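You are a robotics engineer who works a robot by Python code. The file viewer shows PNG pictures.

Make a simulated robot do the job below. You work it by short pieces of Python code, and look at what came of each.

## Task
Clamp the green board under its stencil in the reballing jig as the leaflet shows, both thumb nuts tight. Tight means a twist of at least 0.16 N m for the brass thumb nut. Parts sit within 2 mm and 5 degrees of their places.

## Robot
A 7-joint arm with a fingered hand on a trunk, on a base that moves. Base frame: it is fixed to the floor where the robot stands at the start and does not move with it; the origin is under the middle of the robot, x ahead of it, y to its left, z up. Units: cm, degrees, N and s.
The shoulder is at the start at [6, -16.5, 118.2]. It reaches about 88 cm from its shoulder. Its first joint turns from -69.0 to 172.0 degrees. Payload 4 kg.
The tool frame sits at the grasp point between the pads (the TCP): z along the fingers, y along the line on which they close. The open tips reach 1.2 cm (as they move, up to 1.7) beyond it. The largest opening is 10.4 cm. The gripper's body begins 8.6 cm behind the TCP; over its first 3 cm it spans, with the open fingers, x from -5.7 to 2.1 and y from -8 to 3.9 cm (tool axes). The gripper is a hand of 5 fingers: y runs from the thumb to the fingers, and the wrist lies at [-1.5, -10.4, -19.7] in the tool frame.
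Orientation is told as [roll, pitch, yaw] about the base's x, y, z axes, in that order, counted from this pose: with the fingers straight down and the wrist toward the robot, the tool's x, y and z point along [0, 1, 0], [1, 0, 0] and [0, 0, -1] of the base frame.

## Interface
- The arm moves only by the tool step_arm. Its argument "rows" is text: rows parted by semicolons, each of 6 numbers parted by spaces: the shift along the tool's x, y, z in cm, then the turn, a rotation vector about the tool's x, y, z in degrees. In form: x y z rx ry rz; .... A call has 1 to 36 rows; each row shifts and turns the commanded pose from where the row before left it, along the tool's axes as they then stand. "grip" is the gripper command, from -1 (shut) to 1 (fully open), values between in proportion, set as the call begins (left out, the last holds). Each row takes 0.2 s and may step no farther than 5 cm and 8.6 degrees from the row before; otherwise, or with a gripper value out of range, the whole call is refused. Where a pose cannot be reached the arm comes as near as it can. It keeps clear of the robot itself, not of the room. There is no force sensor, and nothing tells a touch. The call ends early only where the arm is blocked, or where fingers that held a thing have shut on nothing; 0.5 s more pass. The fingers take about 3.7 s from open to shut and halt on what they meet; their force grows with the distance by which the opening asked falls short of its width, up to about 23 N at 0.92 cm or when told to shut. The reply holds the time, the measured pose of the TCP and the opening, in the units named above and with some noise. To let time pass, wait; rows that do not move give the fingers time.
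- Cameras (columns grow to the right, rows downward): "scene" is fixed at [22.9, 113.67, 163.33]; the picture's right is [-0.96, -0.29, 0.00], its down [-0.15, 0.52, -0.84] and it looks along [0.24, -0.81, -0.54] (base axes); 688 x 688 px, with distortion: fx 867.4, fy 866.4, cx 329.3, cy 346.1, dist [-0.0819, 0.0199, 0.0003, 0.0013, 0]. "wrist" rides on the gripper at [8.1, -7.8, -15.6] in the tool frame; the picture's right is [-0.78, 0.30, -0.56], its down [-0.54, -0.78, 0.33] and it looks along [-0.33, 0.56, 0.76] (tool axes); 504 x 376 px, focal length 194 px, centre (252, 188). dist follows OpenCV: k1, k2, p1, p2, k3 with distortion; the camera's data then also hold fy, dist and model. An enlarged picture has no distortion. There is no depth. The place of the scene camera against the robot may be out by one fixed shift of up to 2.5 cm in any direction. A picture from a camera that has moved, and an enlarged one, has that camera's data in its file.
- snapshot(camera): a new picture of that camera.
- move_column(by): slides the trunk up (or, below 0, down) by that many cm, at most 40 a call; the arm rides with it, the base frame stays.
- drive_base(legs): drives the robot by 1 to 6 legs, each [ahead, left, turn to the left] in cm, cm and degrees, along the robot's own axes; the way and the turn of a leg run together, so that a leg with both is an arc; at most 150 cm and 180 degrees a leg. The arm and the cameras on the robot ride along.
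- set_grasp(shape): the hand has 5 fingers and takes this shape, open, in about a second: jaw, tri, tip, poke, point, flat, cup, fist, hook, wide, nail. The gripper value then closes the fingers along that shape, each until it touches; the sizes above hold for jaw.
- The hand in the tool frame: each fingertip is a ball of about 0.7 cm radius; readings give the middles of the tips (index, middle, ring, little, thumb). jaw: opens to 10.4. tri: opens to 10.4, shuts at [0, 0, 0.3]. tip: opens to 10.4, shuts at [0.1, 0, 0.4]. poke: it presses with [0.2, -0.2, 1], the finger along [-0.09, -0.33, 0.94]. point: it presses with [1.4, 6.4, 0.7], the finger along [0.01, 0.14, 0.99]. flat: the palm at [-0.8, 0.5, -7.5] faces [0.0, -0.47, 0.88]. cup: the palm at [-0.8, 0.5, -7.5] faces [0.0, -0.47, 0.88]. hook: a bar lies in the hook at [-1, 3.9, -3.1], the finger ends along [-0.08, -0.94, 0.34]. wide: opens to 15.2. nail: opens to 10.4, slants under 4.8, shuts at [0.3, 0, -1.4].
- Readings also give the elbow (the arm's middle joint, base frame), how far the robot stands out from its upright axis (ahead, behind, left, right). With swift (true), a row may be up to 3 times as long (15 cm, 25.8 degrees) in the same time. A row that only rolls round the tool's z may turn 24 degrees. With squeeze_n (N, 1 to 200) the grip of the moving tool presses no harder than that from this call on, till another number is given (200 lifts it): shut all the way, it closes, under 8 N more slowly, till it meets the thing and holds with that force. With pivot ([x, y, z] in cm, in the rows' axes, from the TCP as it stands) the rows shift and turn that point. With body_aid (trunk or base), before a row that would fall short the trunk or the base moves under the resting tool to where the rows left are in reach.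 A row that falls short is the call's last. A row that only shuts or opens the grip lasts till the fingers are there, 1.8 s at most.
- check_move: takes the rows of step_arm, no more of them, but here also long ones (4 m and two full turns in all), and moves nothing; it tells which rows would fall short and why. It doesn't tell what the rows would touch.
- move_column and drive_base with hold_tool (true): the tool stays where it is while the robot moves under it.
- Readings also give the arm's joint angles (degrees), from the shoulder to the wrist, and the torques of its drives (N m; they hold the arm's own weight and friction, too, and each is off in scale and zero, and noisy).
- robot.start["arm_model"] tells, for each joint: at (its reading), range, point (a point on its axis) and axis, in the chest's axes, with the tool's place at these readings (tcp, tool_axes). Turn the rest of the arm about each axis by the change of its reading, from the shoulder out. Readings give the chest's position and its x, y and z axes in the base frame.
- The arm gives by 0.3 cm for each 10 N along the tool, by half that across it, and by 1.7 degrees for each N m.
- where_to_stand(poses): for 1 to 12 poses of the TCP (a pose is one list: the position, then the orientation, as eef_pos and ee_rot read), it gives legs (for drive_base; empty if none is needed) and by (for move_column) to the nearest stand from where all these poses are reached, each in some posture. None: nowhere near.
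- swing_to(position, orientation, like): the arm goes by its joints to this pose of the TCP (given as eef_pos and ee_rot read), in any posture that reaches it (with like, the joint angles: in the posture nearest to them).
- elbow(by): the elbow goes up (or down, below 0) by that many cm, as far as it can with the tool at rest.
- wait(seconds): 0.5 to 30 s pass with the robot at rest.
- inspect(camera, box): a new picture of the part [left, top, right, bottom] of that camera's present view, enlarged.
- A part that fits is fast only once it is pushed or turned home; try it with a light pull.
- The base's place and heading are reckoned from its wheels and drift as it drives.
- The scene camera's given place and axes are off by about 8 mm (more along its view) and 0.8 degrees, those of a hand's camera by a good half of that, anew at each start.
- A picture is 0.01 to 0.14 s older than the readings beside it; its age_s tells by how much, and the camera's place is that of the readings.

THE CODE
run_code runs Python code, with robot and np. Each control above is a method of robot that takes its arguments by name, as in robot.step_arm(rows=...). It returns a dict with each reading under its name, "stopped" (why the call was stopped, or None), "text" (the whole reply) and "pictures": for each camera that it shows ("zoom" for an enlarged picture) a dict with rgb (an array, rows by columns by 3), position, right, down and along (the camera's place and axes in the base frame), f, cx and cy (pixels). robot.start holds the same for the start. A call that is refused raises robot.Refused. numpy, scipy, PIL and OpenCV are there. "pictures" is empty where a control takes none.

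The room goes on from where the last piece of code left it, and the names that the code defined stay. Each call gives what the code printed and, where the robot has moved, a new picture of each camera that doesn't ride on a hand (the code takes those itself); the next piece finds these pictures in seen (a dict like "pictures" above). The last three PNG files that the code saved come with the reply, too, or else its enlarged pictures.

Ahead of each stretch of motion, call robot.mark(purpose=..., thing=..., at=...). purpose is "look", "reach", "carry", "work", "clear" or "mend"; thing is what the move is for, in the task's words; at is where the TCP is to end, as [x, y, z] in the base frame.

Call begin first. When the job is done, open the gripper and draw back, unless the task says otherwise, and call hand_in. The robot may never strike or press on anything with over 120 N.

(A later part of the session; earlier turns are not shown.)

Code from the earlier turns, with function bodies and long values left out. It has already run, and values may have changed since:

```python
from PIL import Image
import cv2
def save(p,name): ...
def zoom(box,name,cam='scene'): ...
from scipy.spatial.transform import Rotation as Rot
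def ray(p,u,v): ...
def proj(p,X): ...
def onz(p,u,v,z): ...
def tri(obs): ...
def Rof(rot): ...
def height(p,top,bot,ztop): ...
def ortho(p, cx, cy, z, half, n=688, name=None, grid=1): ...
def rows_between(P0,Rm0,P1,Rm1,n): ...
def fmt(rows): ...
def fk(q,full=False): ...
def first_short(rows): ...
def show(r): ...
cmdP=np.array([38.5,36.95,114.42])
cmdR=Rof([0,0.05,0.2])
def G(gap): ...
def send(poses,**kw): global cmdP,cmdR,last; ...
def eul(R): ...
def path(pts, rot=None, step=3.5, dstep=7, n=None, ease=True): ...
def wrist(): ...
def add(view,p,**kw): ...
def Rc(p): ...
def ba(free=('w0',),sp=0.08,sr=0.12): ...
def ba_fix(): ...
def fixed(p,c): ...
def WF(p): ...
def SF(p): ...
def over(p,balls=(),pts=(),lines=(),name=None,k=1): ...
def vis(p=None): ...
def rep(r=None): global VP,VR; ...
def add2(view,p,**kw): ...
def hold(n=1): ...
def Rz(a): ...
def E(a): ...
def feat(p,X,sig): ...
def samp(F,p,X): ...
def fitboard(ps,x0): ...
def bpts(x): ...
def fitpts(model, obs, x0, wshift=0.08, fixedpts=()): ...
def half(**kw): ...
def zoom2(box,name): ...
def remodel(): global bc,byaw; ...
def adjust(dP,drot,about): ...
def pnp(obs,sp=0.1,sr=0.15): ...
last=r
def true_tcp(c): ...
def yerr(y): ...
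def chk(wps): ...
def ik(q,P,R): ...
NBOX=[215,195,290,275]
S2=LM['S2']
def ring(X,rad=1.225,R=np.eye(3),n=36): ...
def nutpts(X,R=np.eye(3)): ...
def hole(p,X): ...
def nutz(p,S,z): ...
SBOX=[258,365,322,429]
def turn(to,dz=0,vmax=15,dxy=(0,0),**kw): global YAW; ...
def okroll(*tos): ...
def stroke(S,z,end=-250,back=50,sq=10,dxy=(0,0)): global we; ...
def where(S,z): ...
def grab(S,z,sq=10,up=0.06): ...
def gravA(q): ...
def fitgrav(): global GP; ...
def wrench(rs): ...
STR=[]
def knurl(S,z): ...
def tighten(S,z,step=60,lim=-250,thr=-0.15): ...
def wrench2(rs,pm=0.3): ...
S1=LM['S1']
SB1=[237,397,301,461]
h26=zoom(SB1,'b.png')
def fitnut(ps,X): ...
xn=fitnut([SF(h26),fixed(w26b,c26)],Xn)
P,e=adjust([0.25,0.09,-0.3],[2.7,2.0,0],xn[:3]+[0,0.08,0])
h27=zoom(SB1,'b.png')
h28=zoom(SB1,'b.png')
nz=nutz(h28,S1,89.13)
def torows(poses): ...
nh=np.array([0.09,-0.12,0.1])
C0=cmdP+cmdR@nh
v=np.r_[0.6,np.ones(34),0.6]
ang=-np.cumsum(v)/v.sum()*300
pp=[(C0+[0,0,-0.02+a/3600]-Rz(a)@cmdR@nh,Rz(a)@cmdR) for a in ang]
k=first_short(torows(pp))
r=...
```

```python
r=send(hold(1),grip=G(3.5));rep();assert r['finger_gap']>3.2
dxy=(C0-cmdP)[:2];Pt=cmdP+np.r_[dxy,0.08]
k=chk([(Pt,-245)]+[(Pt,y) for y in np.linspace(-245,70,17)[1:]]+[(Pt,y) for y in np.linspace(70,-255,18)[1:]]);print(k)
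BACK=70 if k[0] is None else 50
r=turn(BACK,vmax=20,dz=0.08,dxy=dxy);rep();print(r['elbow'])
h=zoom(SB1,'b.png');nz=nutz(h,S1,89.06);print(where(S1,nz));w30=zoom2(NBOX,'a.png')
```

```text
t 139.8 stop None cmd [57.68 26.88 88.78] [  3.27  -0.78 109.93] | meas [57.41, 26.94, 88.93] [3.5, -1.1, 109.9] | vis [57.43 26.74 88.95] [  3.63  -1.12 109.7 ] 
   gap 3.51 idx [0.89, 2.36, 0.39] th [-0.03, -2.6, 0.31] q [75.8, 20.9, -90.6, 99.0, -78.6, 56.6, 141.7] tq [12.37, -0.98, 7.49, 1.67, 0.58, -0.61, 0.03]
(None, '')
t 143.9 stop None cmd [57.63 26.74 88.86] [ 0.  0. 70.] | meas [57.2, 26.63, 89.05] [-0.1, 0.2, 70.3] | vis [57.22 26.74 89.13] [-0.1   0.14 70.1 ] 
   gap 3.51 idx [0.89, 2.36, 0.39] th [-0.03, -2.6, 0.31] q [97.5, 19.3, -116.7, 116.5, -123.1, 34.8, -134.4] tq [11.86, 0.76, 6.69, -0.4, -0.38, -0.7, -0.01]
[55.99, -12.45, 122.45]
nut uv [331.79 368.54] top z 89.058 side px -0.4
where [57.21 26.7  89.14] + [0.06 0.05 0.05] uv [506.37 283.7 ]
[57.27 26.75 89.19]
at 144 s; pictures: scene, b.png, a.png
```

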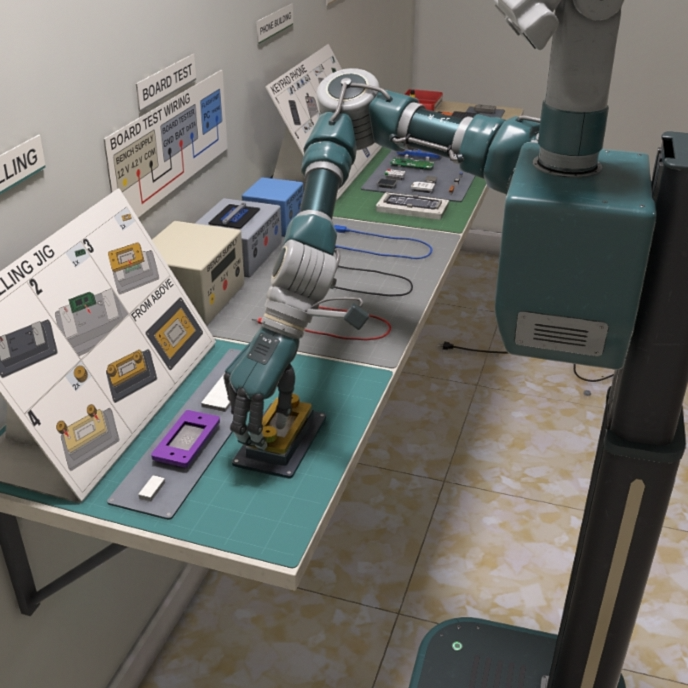

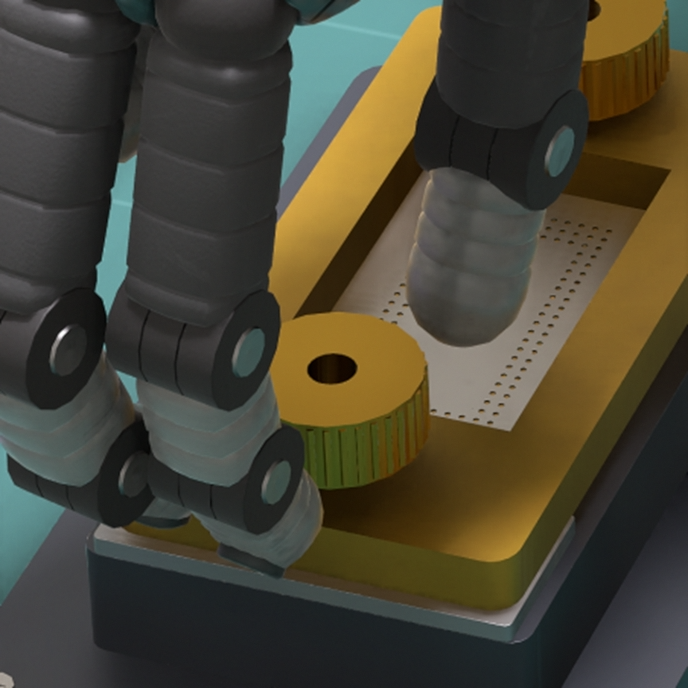

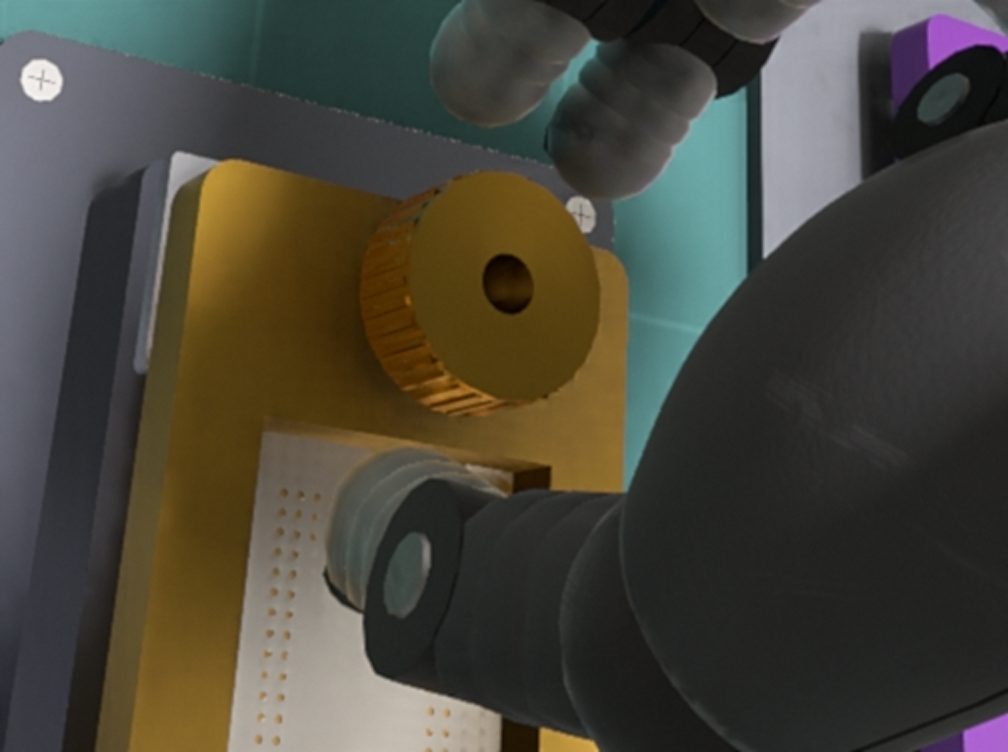

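```python
for i in range(3):
    assert okroll(-255,70)
    z0=nz;grab(S1,nz,up=0.07)
    r=turn(-255,dz=-0.09);rep();print('   wrench',wrench(r)[0],r['elbow']);assert not r['stopped']
    r=send(hold(1),grip=G(3.5));assert r['finger_gap']>3.1
    r=turn(70,vmax=20);rep();assert not r['stopped']
    h=zoom(SB1,'b.png');nz=nutz(h,S1,z0-0.09)
    assert nz is not None and 0.07<z0-nz<0.11
w31=zoom2(NBOX,'a.png')
```

```text
where [57.21 26.7  89.14] + [0.06 0.05 0.05] uv [506.33 283.6 ]
corr [ 0.11  0.02 -0.06]
t 145.6 stop None cmd [57.73 26.77 88.8 ] [ 0.  0. 70.] | meas [57.43, 26.72, 89.02] [0.0, 0.2, 69.8] | vis [57.43 26.75 88.98] [ 0.09  0.01 69.94] 
   gap 1.6 idx [0.87, 1.63, 0.41] th [0.0, -1.65, 0.28] q [97.4, 19.3, -116.8, 116.2, -122.9, 34.6, -134.5] tq [11.28, -0.72, 6.78, -0.04, -0.42, -0.77, 0.02]
t 150.8 stop None cmd [57.73 26.77 88.71] [  0.   0. 105.] | meas [57.51, 26.87, 89.05] [0.2, 0.0, 104.9] | vis [57.4  26.68 89.17] [  0.3    0.09 104.81] 
   gap 1.3 idx [0.87, 1.63, 0.41] th [0.0, -1.65, 0.28] q [79.8, 22.4, -95.2, 103.9, -84.2, 50.1, 150.7] tq [12.31, -0.2, 7.38, 2.31, 0.69, -0.7, 0.16]
   wrench [-1.62 -0.93  1.83  0.01 -0.   -0.04] [55.54, -14.06, 112.49]
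t 156.8 stop None cmd [57.73 26.77 88.71] [ 0.  0. 70.] | meas [57.43, 26.73, 89.03] [-0.3, 0.2, 70.2] | vis [57.34 26.73 89.14] [-0.04  0.09 70.2 ] 
   gap 3.28 idx [0.9, 2.49, 0.56] th [0.04, -2.51, 0.29] q [100.1, 18.2, -118.8, 116.5, -122.7, 32.7, -132.5] tq [11.2, 0.33, 6.56, -0.9, -0.4, -0.68, 0.08]
nut uv [332.04 374.07] top z 88.970 side px -0.4
where [57.39 26.75 89.13] + [0.02 0.03 0.02] uv [492.44 286.02]
corr [-0.03 -0.01 -0.11]
t 158.5 stop None cmd [57.71 26.76 88.6 ] [ 0.  0. 70.] | meas [57.49, 26.86, 88.92] [0.0, 0.0, 70.0] | vis [57.4  26.69 88.97] [ 0.03  0.09 69.91] 
   gap 1.09 idx [1.04, 1.45, 0.47] th [-0.04, -1.75, 0.26] q [99.9, 18.2, -118.8, 116.3, -122.9, 32.7, -132.3] tq [12.05, 0.7, 6.03, -0.77, -0.43, -0.22, -0.03]
Traceback (most recent call last):
  File "code65", line 3, in <module>
    z0=nz;grab(S1,nz,up=0.07)
          ~~~~^^^^^^^^^^^^^^^
  File "code49", line 10, in grab
    r=send([(cmdP+d,cmdR)]*6,grip=-1,squeeze_n=sq);rep();assert 1.1<r['finger_gap']<2.2
                                                                ^^^^^^^^^^^^^^^^^^^^^^^
AssertionError
at 158 s; pictures: scene, b.png
```

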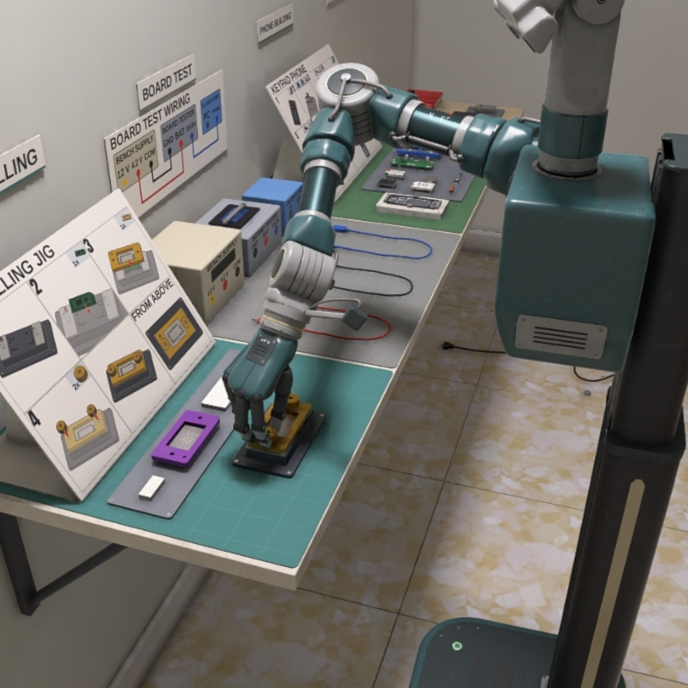

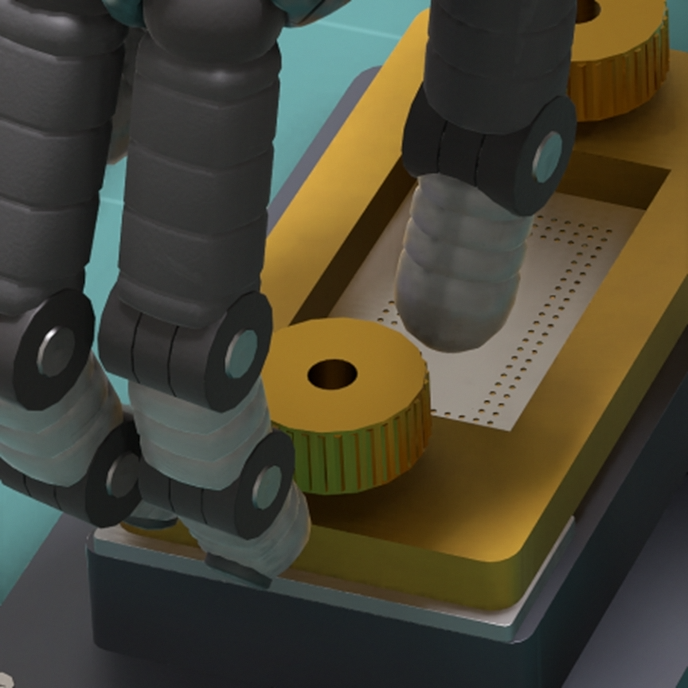

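```python
print(last['fingertips'],wrench(last)[0]);w32=zoom2(NBOX,'a.png');h=zoom(SB1,'b.png')
```

```text
[[1.04, 1.45, 0.47], [-0.92, 1.16, 0.35], [-2.54, -0.68, -6.17], [-3.61, -0.8, -6.63], [-0.04, -1.75, 0.26]] [ 0.4  -1.97  0.11 -0.01  0.01  0.03]
at 158 s; pictures: a.png, b.png
```

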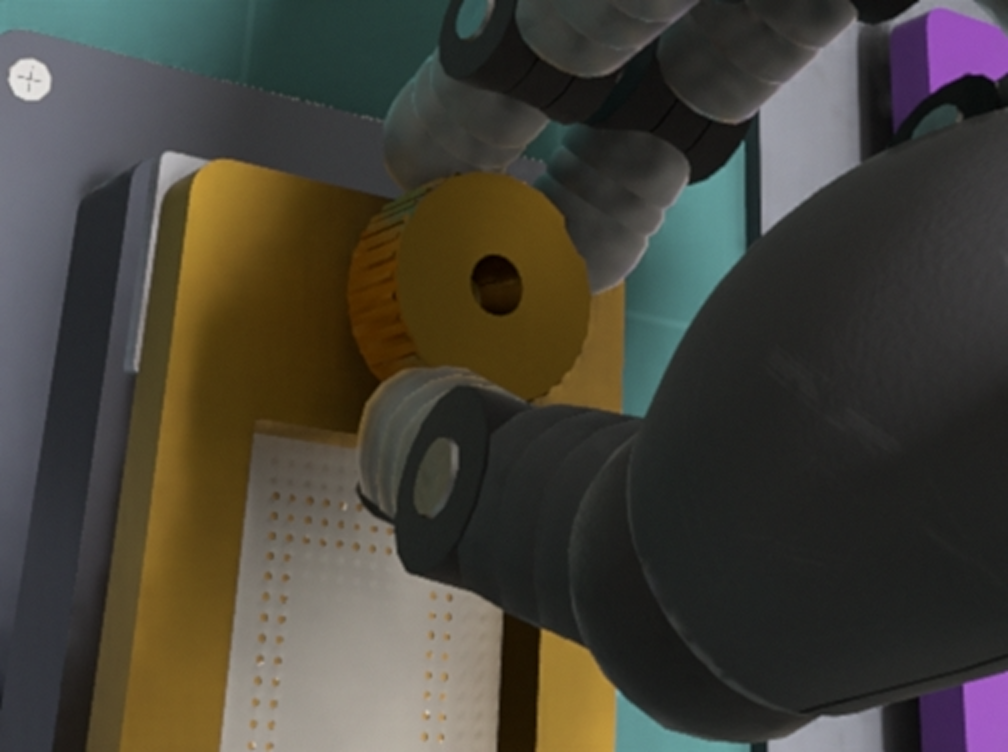

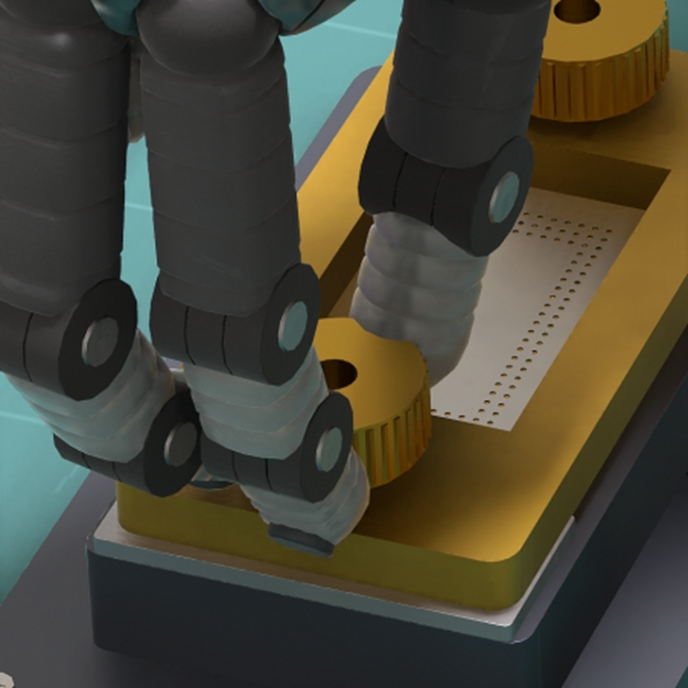

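```python
def grab(S,z,sq=10,up=0.06):
    d=np.r_[S[:2],z+up]-where(S,z);print('corr',d);assert np.linalg.norm(d)<0.6
    r=send([(cmdP+d,cmdR)]*6,grip=-1,squeeze_n=sq);rep();assert 0.8<r['finger_gap']<2.2
for i in range(2):
    assert okroll(-255,70)
    z0=nz
    if i: grab(S1,nz,up=0.09)
    r=turn(-255,dz=-0.085);rep();print('   wrench',wrench(r)[0],r['elbow']);assert not r['stopped']
    r=send(hold(1),grip=G(3.5));assert r['finger_gap']>3.0
    r=turn(70,vmax=20);rep();assert not r['stopped']
    h=zoom(SB1,'b.png');nz=nutz(h,S1,z0-0.09)
    assert nz is not None and 0.07<z0-nz<0.11
w31=zoom2(NBOX,'a.png')
```

```text
t 163.8 stop None cmd [57.71 26.76 88.51] [  0.   0. 105.] | meas [57.41, 26.72, 88.9] [0.6, -0.2, 105.0] | vis [57.49 26.71 88.92] [  0.5   -0.02 105.01] 
   gap 1.03 idx [0.97, 1.27, 0.58] th [-0.05, -1.68, 0.3] q [75.4, 22.6, -90.6, 103.7, -87.1, 53.9, 150.6] tq [11.53, -0.49, 7.35, 3.4, 1.23, -0.35, 0.19]
   wrench [-3.89 -2.26  2.87  0.01  0.01  0.03] [54.72, -14.04, 110.59]
t 169.6 stop None cmd [57.71 26.76 88.51] [ 0.  0. 70.] | meas [57.44, 26.65, 88.84] [0.2, -0.3, 70.2] | vis [57.47 26.7  89.07] [ 0.11 -0.35 70.22] 
   gap 3.45 idx [0.75, 2.52, 0.35] th [-0.04, -2.49, 0.28] q [97.4, 19.7, -116.6, 116.4, -122.8, 34.3, -134.9] tq [11.31, 0.76, 7.02, -0.11, -0.5, -0.67, 0.06]
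nut uv [332.26 379.63] top z 88.880 side px -0.5
where [57.46 26.7  89.  ] + [-0.02  0.04 -0.  ] uv [493.29 279.56]
corr [-0.06  0.04 -0.03]
t 172.0 stop None cmd [57.64 26.8  88.49] [ 0.  0. 70.] | meas [57.37, 26.71, 88.94] [0.2, -0.2, 70.1] | vis [57.32 26.74 88.86] [ 0.3  -0.25 70.03] 
   gap 1.35 idx [0.86, 1.41, 0.34] th [-0.02, -1.6, 0.31] q [97.1, 19.5, -116.6, 116.3, -123.0, 34.6, -134.5] tq [11.85, -0.35, 7.82, -0.67, -0.86, -0.91, 0.07]
t 177.2 stop None cmd [57.64 26.8  88.4 ] [  0.   0. 105.] | meas [57.36, 26.74, 88.9] [0.5, 0.0, 105.3] | vis [57.27 26.75 88.76] [  0.6   -0.07 105.33] 
   gap 1.35 idx [0.85, 1.47, 0.43] th [-0.02, -1.6, 0.31] q [78.4, 22.3, -94.2, 103.4, -84.5, 51.1, 149.9] tq [12.7, -0.67, 9.13, 1.95, 0.2, -1.71, 0.05]
   wrench [ 1.36  3.36  1.68  0.01 -0.01 -0.04] [55.15, -14.12, 112.28]
t 182.8 stop None cmd [57.64 26.8  88.4 ] [ 0.  0. 70.] | meas [57.4, 26.68, 88.79] [0.1, -0.2, 70.3] | vis [57.27 26.86 88.92] [ 0.15 -0.22 70.29] 
   gap 3.5 idx [0.79, 2.52, 0.44] th [-0.02, -2.52, 0.33] q [99.8, 18.6, -118.6, 116.5, -122.7, 32.5, -132.9] tq [11.41, 0.14, 6.53, -0.06, -0.57, -0.56, 0.05]
nut uv [332.61 385.24] top z 88.790 side px -0.5
at 183 s; pictures: scene, b.png, a.png
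```

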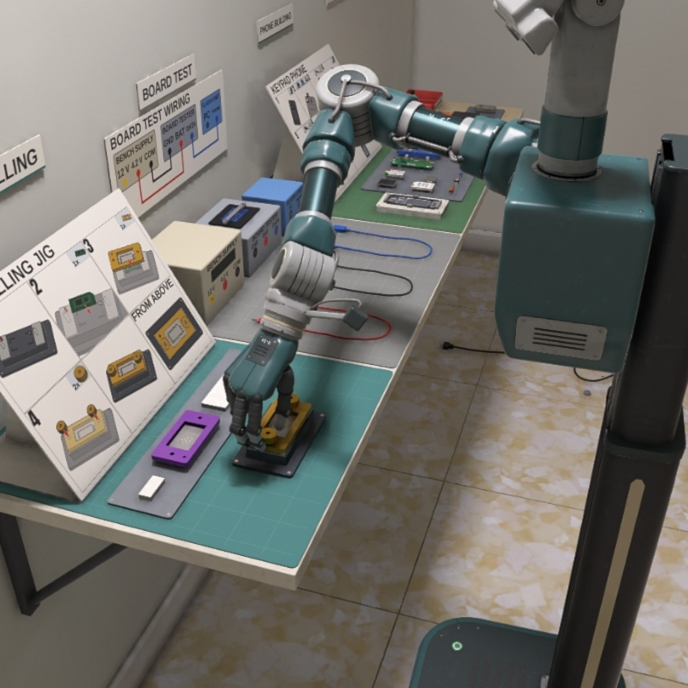

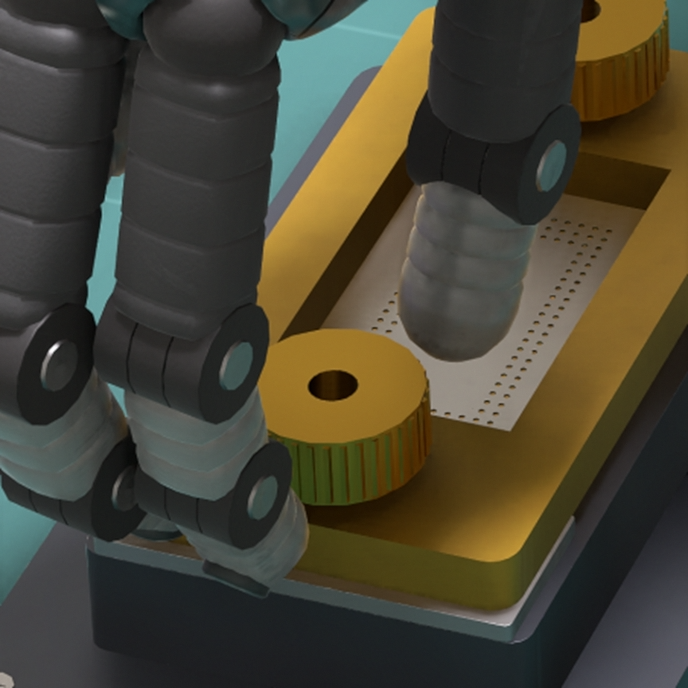

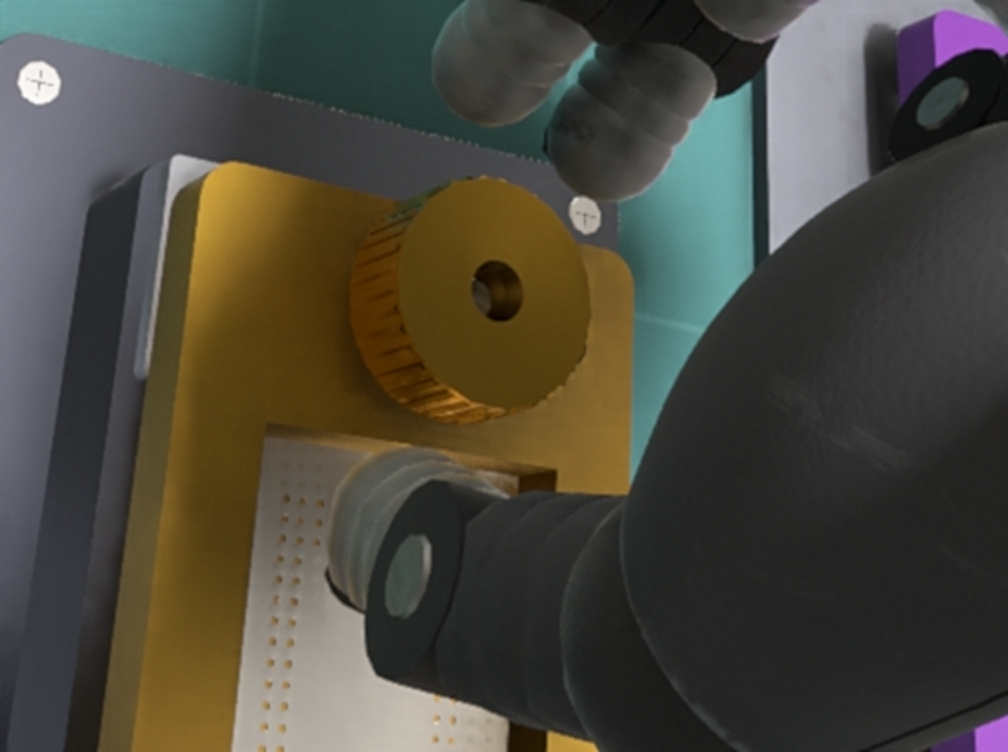

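```python
fitgrav();STR.clear();assert okroll(-255)
grab(S1,nz,sq=18,up=0.08);print(wrench(last));knurl(S1,nz)
r=turn(-150,dz=-0.05);rep();print(wrench(r));knurl(S1,nz)
if wrench(r)[0][5]>-0.24: tighten(S1,88.74,step=35,lim=-255,thr=-0.24)
h=zoom(SB1,'b.png');nutz(h,S1,88.74)
```

```text
34 resid [0.33 0.46 0.16 0.25 0.08 0.06 0.03]
where [57.33 26.79 88.9 ] + [0.04 0.05 0.04] uv [496.57 290.53]
corr [ 0.   -0.06 -0.07]
t 185.4 stop None cmd [57.65 26.74 88.33] [ 0.  0. 70.] | meas [57.43, 26.67, 88.76] [0.1, -0.2, 70.1] | vis [57.29 26.78 88.87] [ 0.29 -0.18 69.98] 
   gap 1.55 idx [0.88, 1.28, 0.43] th [-0.02, -1.73, 0.27] q [99.5, 18.6, -118.6, 116.4, -122.8, 32.5, -132.8] tq [12.38, 0.35, 7.04, -1.47, -0.84, -0.56, 0.05]
(array([ 2.41,  1.56, -0.39, -0.  , -0.  , -0.04]), np.float64(0.06600409030696433))
t 189.7 stop None cmd [57.65 26.74 88.28] [   0.    0. -150.] | meas [57.38, 26.71, 88.75] [-0.4, -0.4, -150.0] | vis [57.46 26.78 88.78] [  -0.25   -0.32 -149.99] 
   gap 1.34 idx [0.83, 1.29, 0.42] th [0.03, -1.57, 0.27] q [78.4, -6.1, -92.9, 70.3, -72.1, 109.4, 50.8] tq [13.42, -1.51, 6.65, 1.34, 0.98, 0.68, 0.06]
(array([-0.47,  0.35,  2.59,  0.02,  0.01, -0.03]), np.float64(0.0632798463138679))
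t 191.0 stop None cmd [57.65 26.74 88.27] [  0.   0. 175.] | meas [57.4, 26.75, 88.8] [0.4, -0.3, 175.6] | vis [57.51 26.57 88.92] [  0.39  -0.36 175.51] 
   gap 1.31 idx [0.83, 1.29, 0.42] th [-0.25, -1.5, 0.15] q [75.9, 2.7, -88.6, 75.9, -67.5, 95.4, 78.9] tq [13.52, -2.98, 8.19, 2.14, 1.8, -0.45, 0.17]
   wrench [-1.71  3.26  3.29  0.01  0.01 -0.24]
t 192.5 stop None cmd [57.65 26.74 88.27] [  0.   0. 140.] | meas [57.31, 26.85, 88.92] [-0.1, -0.3, 140.5] | vis [57.36 26.82 88.86] [  0.05  -0.3  140.45] 
   gap 1.35 idx [0.83, 1.29, 0.42] th [-0.3, -1.65, 0.22] q [74.1, 13.8, -86.8, 88.9, -70.8, 74.7, 109.4] tq [13.19, -1.59, 8.57, 1.98, 1.03, -0.47, 0.23]
   wrench [ 0.03  0.41  2.34 -0.01 -0.01 -0.2 ]
t 193.9 stop None cmd [57.65 26.74 88.26] [  0.   0. 105.] | meas [56.82, 26.95, 88.88] [0.6, -0.4, 105.6] | vis [56.77 26.92 89.09] [  0.57  -0.48 105.49] 
   gap 1.1 idx [0.67, 0.84, 0.32] th [1.23, 0.06, -0.26] q [74.8, 22.6, -90.0, 104.1, -87.0, 54.2, 150.4] tq [14.65, 4.52, 9.05, -3.11, -2.57, -1.04, -0.3]
   wrench [13.32 -1.77 -2.36 -0.   -0.03 -0.22]
nut uv [341.05 389.07] top z 88.728 side px 7.7
at 194 s; pictures: scene, a.png, b.png
```

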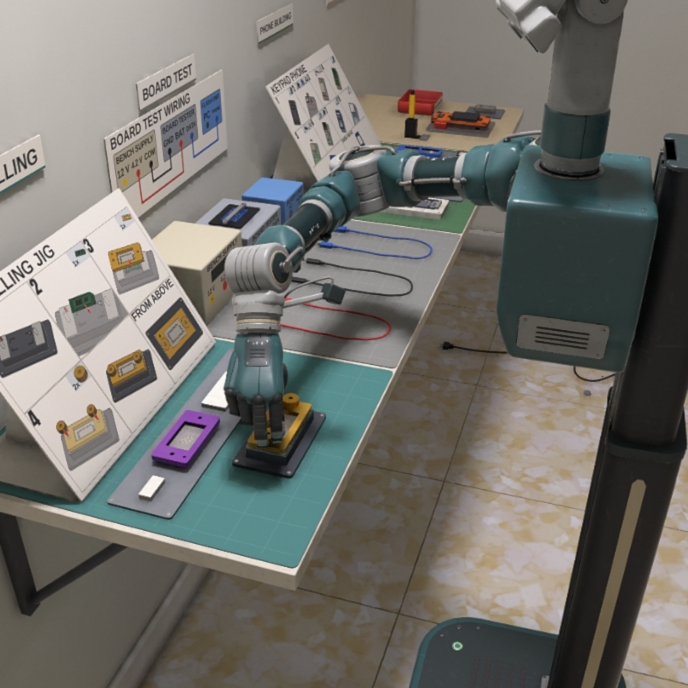

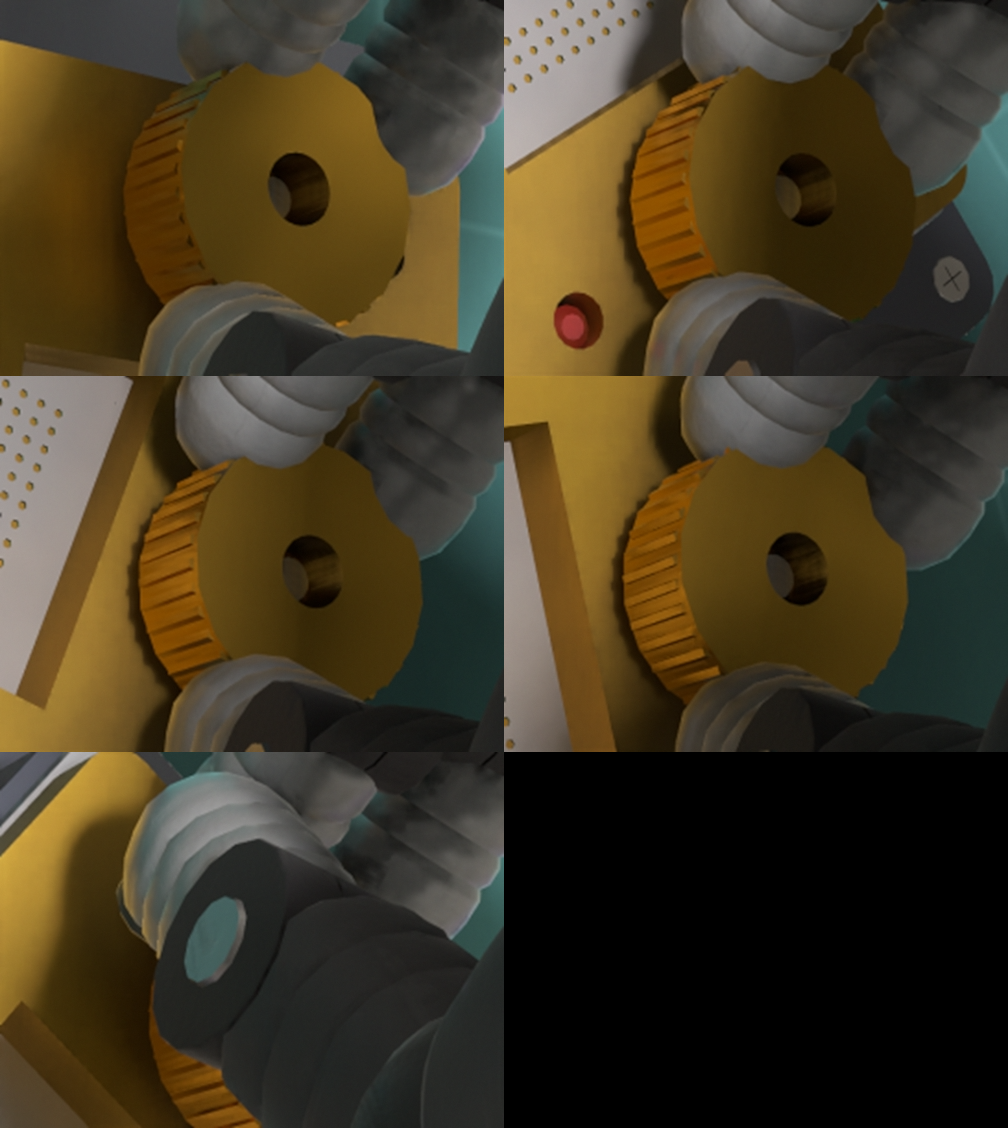

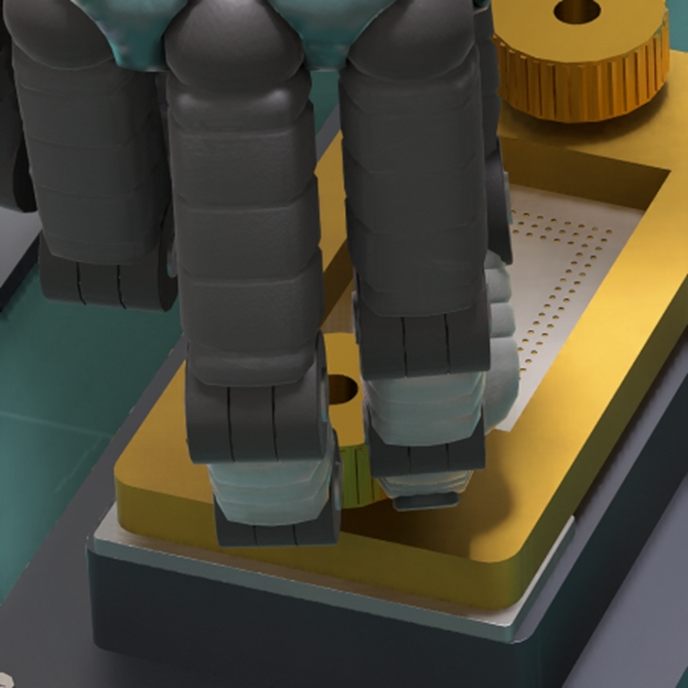

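```python
robot.mark(purpose='mend',thing='second brass thumb nut',at=[S1[0],S1[1],88.82])
r=send(hold(1),grip=G(3.5));rep();print(wrench(r),r['fingertips']);w33=zoom2(NBOX,'c.png')
assert r['finger_gap']>3.0 and r['fingertips'][4][1]<-2.2
r=turn(-190,vmax=20);rep();print(wrench(r));rfree=r
h=zoom(SB1,'b.png');nz=nutz(h,S1,88.73);w34=zoom2(NBOX,'a.png');print(where(S1,88.73));h34=h
```

```text
t 195.7 stop None cmd [57.65 26.74 88.26] [  0.   0. 105.] | meas [57.4, 26.83, 88.82] [0.0, -0.3, 105.4] | vis [57.45 26.74 88.95] [  0.17  -0.22 105.37] 
   gap 3.57 idx [0.9, 2.43, 0.44] th [0.02, -2.59, 0.27] q [74.9, 22.7, -90.0, 103.6, -87.4, 54.2, 149.9] tq [11.84, -1.0, 7.2, 1.56, 0.47, -0.8, 0.02]
(array([-0.19,  0.45, -0.19,  0.  ,  0.01,  0.05]), np.float64(0.06798319077013334)) [[0.9, 2.43, 0.44], [-0.89, 2.51, 0.44], [-2.46, -0.68, -5.55], [-3.74, -0.9, -6.21], [0.02, -2.59, 0.27]]
t 197.3 stop None cmd [57.65 26.74 88.26] [  0.   0. 170.] | meas [57.35, 26.87, 88.8] [0.2, -0.3, 170.4] | vis [57.45 26.66 88.92] [  0.3   -0.33 170.45] 
   gap 3.57 idx [0.89, 2.53, 0.46] th [0.02, -2.59, 0.27] q [76.0, 4.2, -88.7, 77.3, -66.9, 92.1, 82.9] tq [13.35, -2.11, 6.28, 1.41, 0.83, 0.19, 0.1]
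(array([ 0.14, -0.2 , -0.02, -0.02, -0.01, -0.04]), np.float64(0.06223834577161281))
no hole
where [57.4  26.78 88.91] + [ 0.19  0.03 -0.06] uv [499.07 264.01]
[57.59 26.81 88.84]
at 197 s; pictures: scene, c.png, b.png, a.png
```

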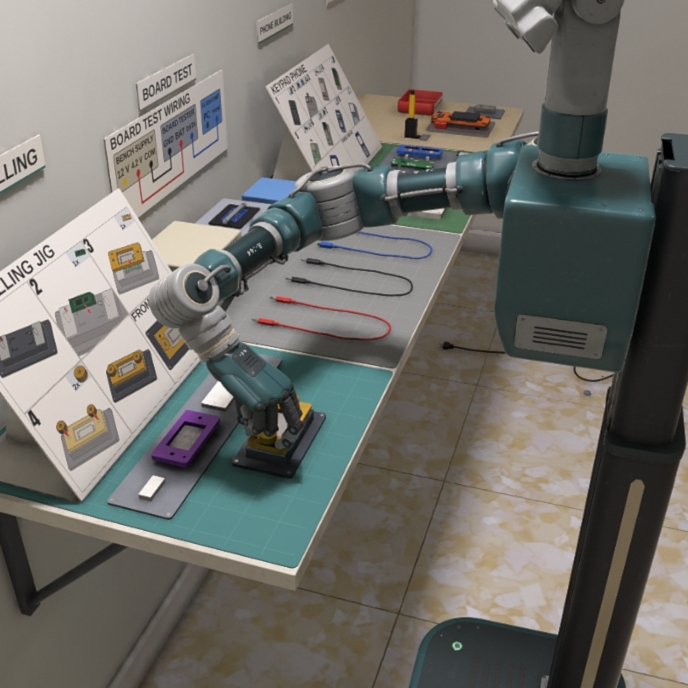

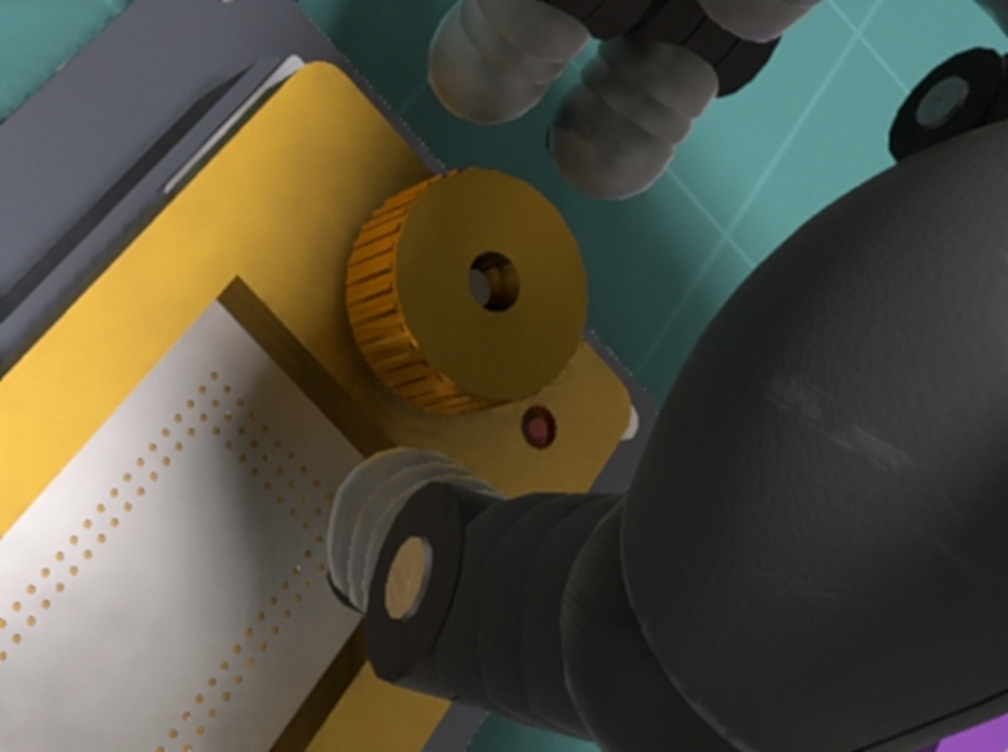

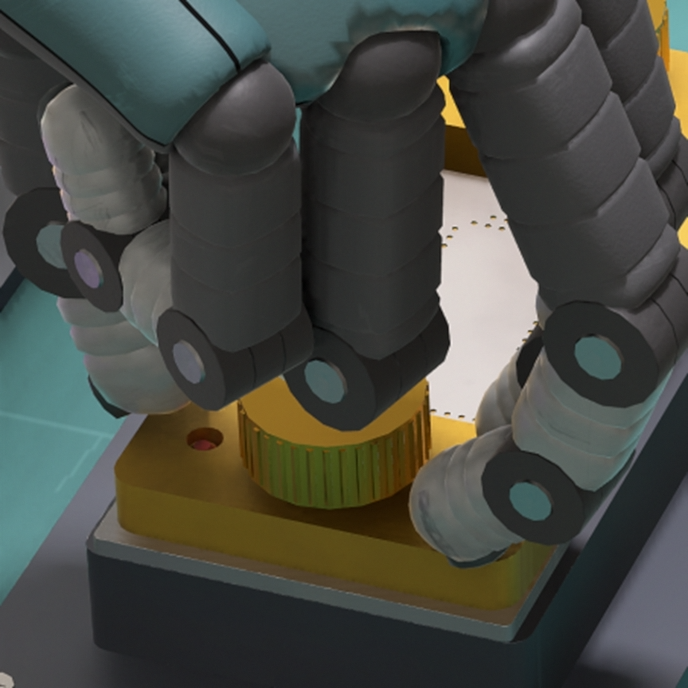

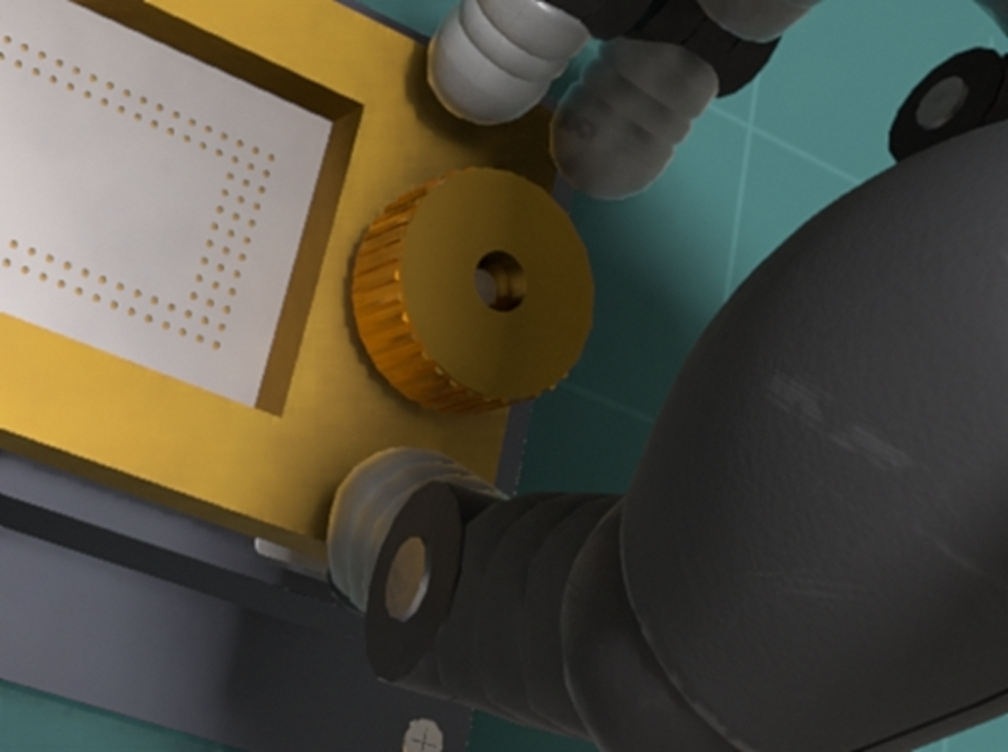

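```python
robot.mark(purpose='work',thing='second brass thumb nut',at=[S1[0],S1[1],88.82])
r=send([(cmdP+[-0.05,0.01,-0.08],cmdR)]*6,grip=-1,squeeze_n=200);rep();print(wrench(r));STR.clear();knurl(S1,88.73)
r=turn(-220,vmax=8);rep();knurl(S1,88.73)
rs2=[r]+[robot.wait(seconds=0.5) for i in range(2)]
for r in rs2: print(r['joint torques'],wrench(r)[0])
print(wrench(rs2),wrench2(rs2));h35=zoom(SB1,'b.png')
```

```text
t 199.5 stop None cmd [57.6  26.75 88.18] [  0.   0. 170.] | meas [57.47, 26.78, 88.64] [0.3, -0.2, 170.2] | vis [57.37 26.71 88.69] [  0.32  -0.32 170.15] 
   gap 1.23 idx [0.91, 1.32, 0.45] th [-0.03, -1.5, 0.32] q [76.0, 4.3, -88.7, 77.4, -66.9, 92.0, 83.1] tq [12.91, -2.7, 7.08, 2.15, 1.41, 0.17, 0.05]
(array([-1.79,  0.7 ,  1.34, -0.  , -0.  ,  0.03]), np.float64(0.06222796685004102))
t 201.2 stop None cmd [57.6  26.75 88.18] [  0.   0. 140.] | meas [57.37, 26.68, 88.68] [0.2, -0.1, 140.6] | vis [57.28 26.61 88.85] [  0.28  -0.14 140.62] 
   gap 1.19 idx [0.94, 1.18, 0.42] th [-0.73, -1.5, 0.19] q [74.5, 13.7, -87.7, 88.8, -70.3, 74.3, 109.2] tq [12.46, -1.81, 7.54, 1.58, 0.87, -1.04, 0.04]
[12.46, -1.81, 7.54, 1.58, 0.87, -1.04, 0.04] [ 0.51  3.29 -0.93  0.01  0.   -0.11]
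[12.99, -1.93, 7.57, 2.73, 1.34, -0.46, 0.18] [-1.54  0.99  1.7  -0.   -0.01 -0.11]
[12.8, -1.72, 7.07, 2.17, 1.62, 0.05, 0.32] [-2.79 -1.11  2.23 -0.    0.01 -0.17]
(array([-1.27,  1.05,  1.  ,  0.01,  0.  , -0.13]), np.float64(0.049901277672250104)) (array([-1.21,  0.93,  0.97,  0.04,  0.03, -0.14]), np.float64(0.12617900532365336))
at 202 s; pictures: scene, a.png, b.png
```

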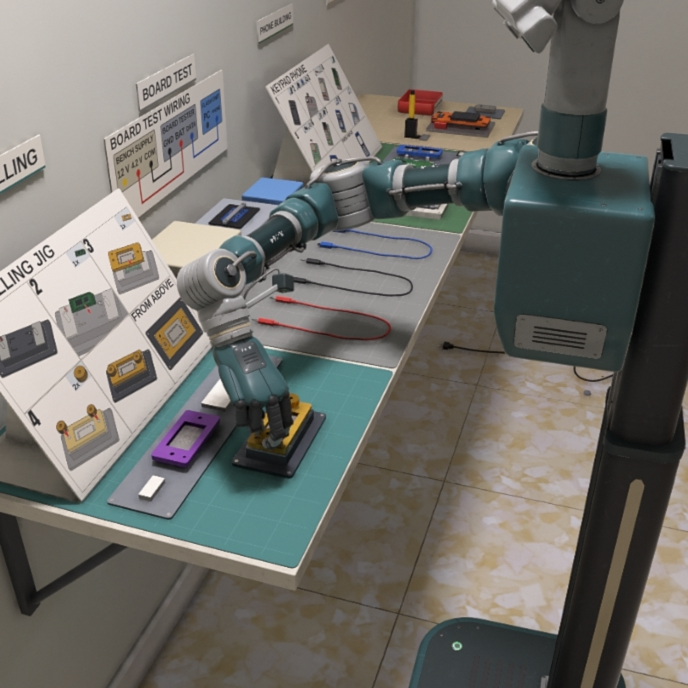

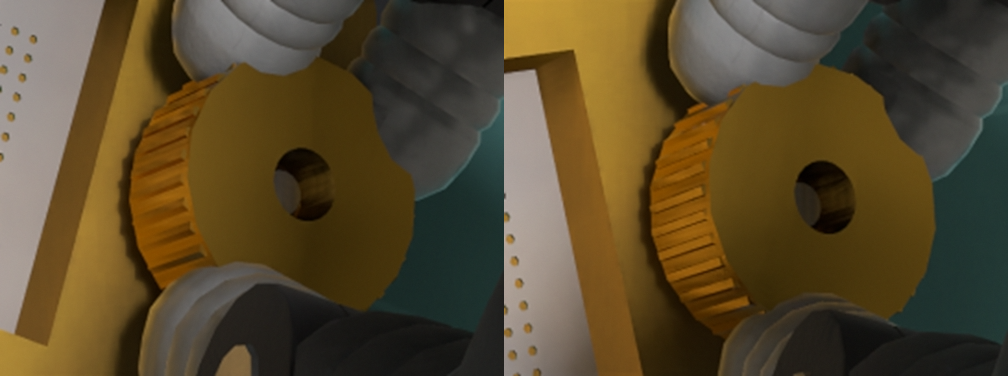

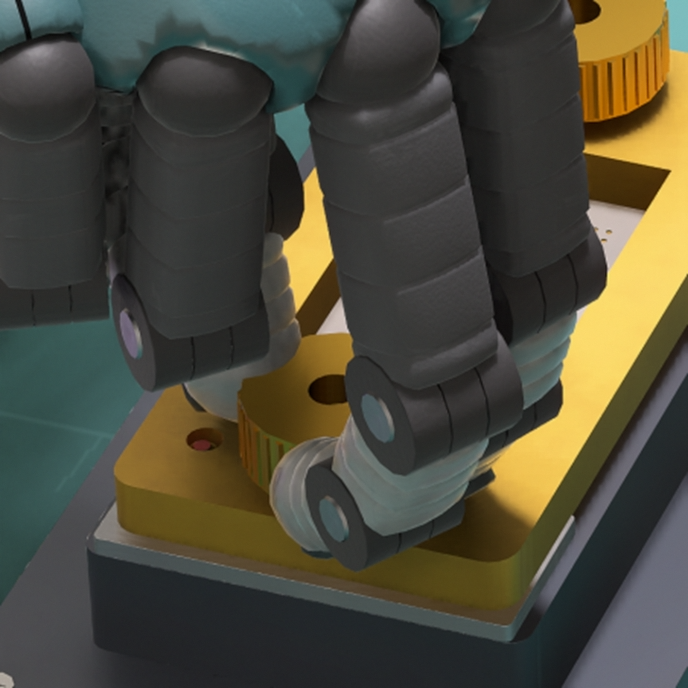

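```python
r=turn(-235,vmax=6,squeeze_n=18);rep();knurl(S1,88.73);print(r['fingertips'])
rs3=[r]+[robot.wait(seconds=0.5) for i in range(2)]
for r in rs3: print(r['joint torques'],wrench(r)[0],r['fingertips'][4])
print(wrench(rs3),wrench2(rs3));h36=zoom(SB1,'b.png')
```

```text
t 203.4 stop None cmd [57.6  26.75 88.18] [  0.   0. 125.] | meas [57.56, 26.87, 88.72] [-0.1, -0.2, 125.6] | vis [57.53 26.83 88.8 ] [ -0.02  -0.15 125.6 ] 
   gap 1.14 idx [1.03, 1.36, 0.37] th [-0.54, -1.33, 0.22] q [74.6, 17.9, -88.3, 95.0, -75.2, 64.7, 124.4] tq [11.63, -0.37, 6.31, 3.88, 1.81, 0.27, 0.49]
[[1.03, 1.36, 0.37], [-0.98, 1.02, 0.24], [-2.66, -0.35, -6.51], [-3.61, -0.49, -6.99], [-0.54, -1.33, 0.22]]
[11.63, -0.37, 6.31, 3.88, 1.81, 0.27, 0.49] [-5.44 -3.04  2.01  0.01  0.   -0.25] [-0.54, -1.33, 0.22]
[11.7, -0.89, 6.68, 3.35, 2.08, 0.44, 0.49] [-6.   -3.56  3.15  0.01  0.02 -0.2 ] [-0.35, -1.39, 0.16]
[11.53, -0.73, 6.51, 3.57, 1.98, 0.36, 0.5] [-5.88 -3.21  2.49  0.01  0.01 -0.23] [-0.35, -1.39, 0.16]
(array([-5.77, -3.33,  2.56,  0.02,  0.02, -0.23]), np.float64(0.05125436886142498)) (array([-5.59, -4.03,  2.44,  0.19,  0.08, -0.26]), np.float64(0.13301992790233952))
at 204 s; pictures: scene, a.png, b.png
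```

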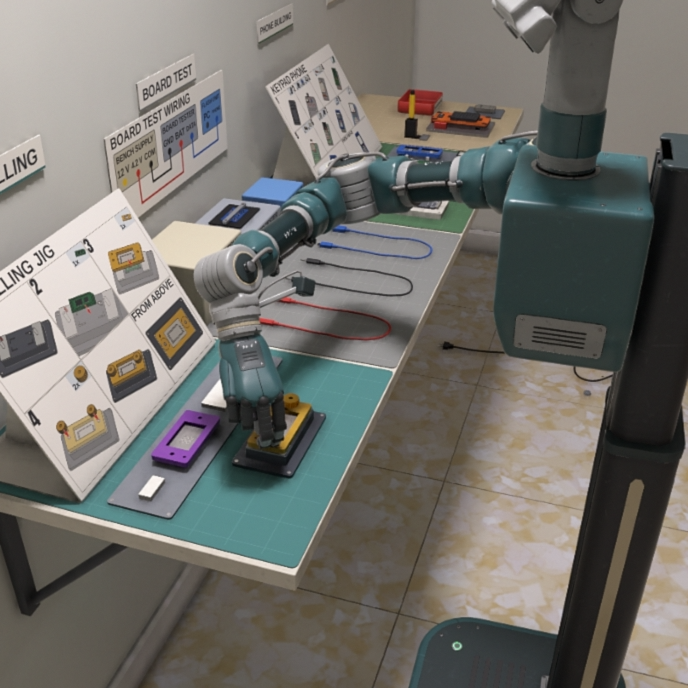

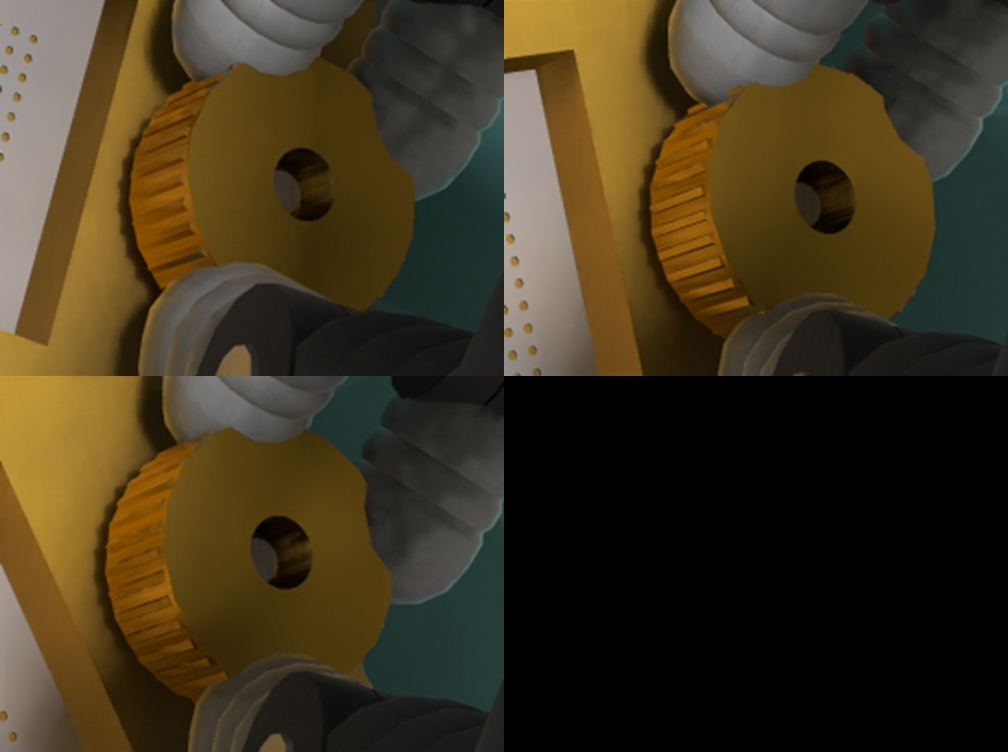

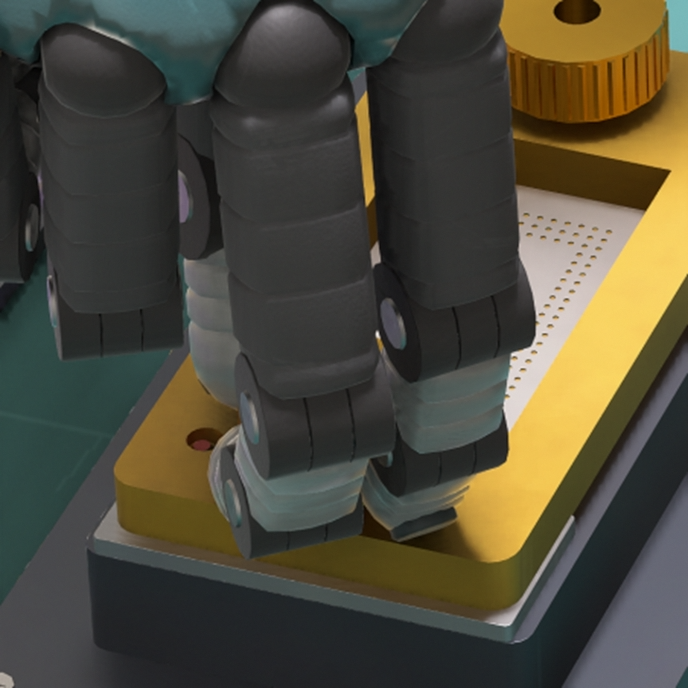

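```python
robot.mark(purpose='clear',thing='second brass thumb nut',at=[52,22,104])
r=send(hold(1),grip=G(4.2));rep();print(wrench(r));assert r['finger_gap']>3.3
pp=path([cmdP+[0,0,10],[52,22,103.5]],[0,0,-200],step=3.5)
k=first_short(torows(pp));print(k);assert k[0] is None
r=send(pp,grip=1,squeeze_n=200);YAW=-200.;rep()
f1=zoom(SB1,'b.png');nutz(f1,S1,88.73);f2=zoom(SBOX,'c.png');nutz(f2,S2,88.73)
f3=zoom([228,380,328,480],'a.png');f4=zoom([100,330,340,530],'b.png')
a=h34['rgb'][380:540,220:450];b=f1['rgb'][380:540,220:450];c=h26['rgb'][0:160,458:688];d=f1['rgb'][0:160,458:688]
Image.fromarray(cv2.resize(np.vstack([np.hstack([a,c]),np.hstack([b,d])]).astype(np.uint8),None,fx=2,fy=2)).save('c.png')
```

```text
t 206.1 stop None cmd [57.6  26.75 88.18] [  0.   0. 125.] | meas [57.3, 26.74, 88.75] [0.1, -0.2, 125.2] | vis [57.36 26.57 88.8 ] [  0.2   -0.09 125.17] 
   gap 4.38 idx [0.91, 2.79, 0.39] th [-0.08, -3.0, 0.16] q [74.6, 18.1, -88.4, 95.3, -75.4, 64.6, 124.9] tq [12.46, -1.26, 7.36, 1.96, 0.73, -0.45, 0.03]
(array([-0.21,  0.06,  0.29, -0.  , -0.  ,  0.04]), np.float64(0.06490635984979147))
(None, '')
t 208.2 stop None cmd [ 52.   22.  103.5] [  0.   0. 160.] | meas [51.81, 22.07, 104.17] [-0.1, 0.1, 160.3] | vis [ 51.74  21.95 104.23] [ -0.12  -0.08 160.28] 
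   gap 9.72 idx [0.81, 5.6, 0.24] th [-0.02, -6.02, 0.07] q [87.1, 16.9, -77.0, 101.7, -54.8, 91.5, 108.7] tq [11.67, -0.18, 7.04, -0.18, 0.92, -0.2, 0.04]
nut uv [332.84 388.43] top z 88.738 side px -0.4
nut uv [350.92 352.83] top z 88.730 side px -1.2
at 212 s; pictures: scene, a.png, b.png, c.png
```

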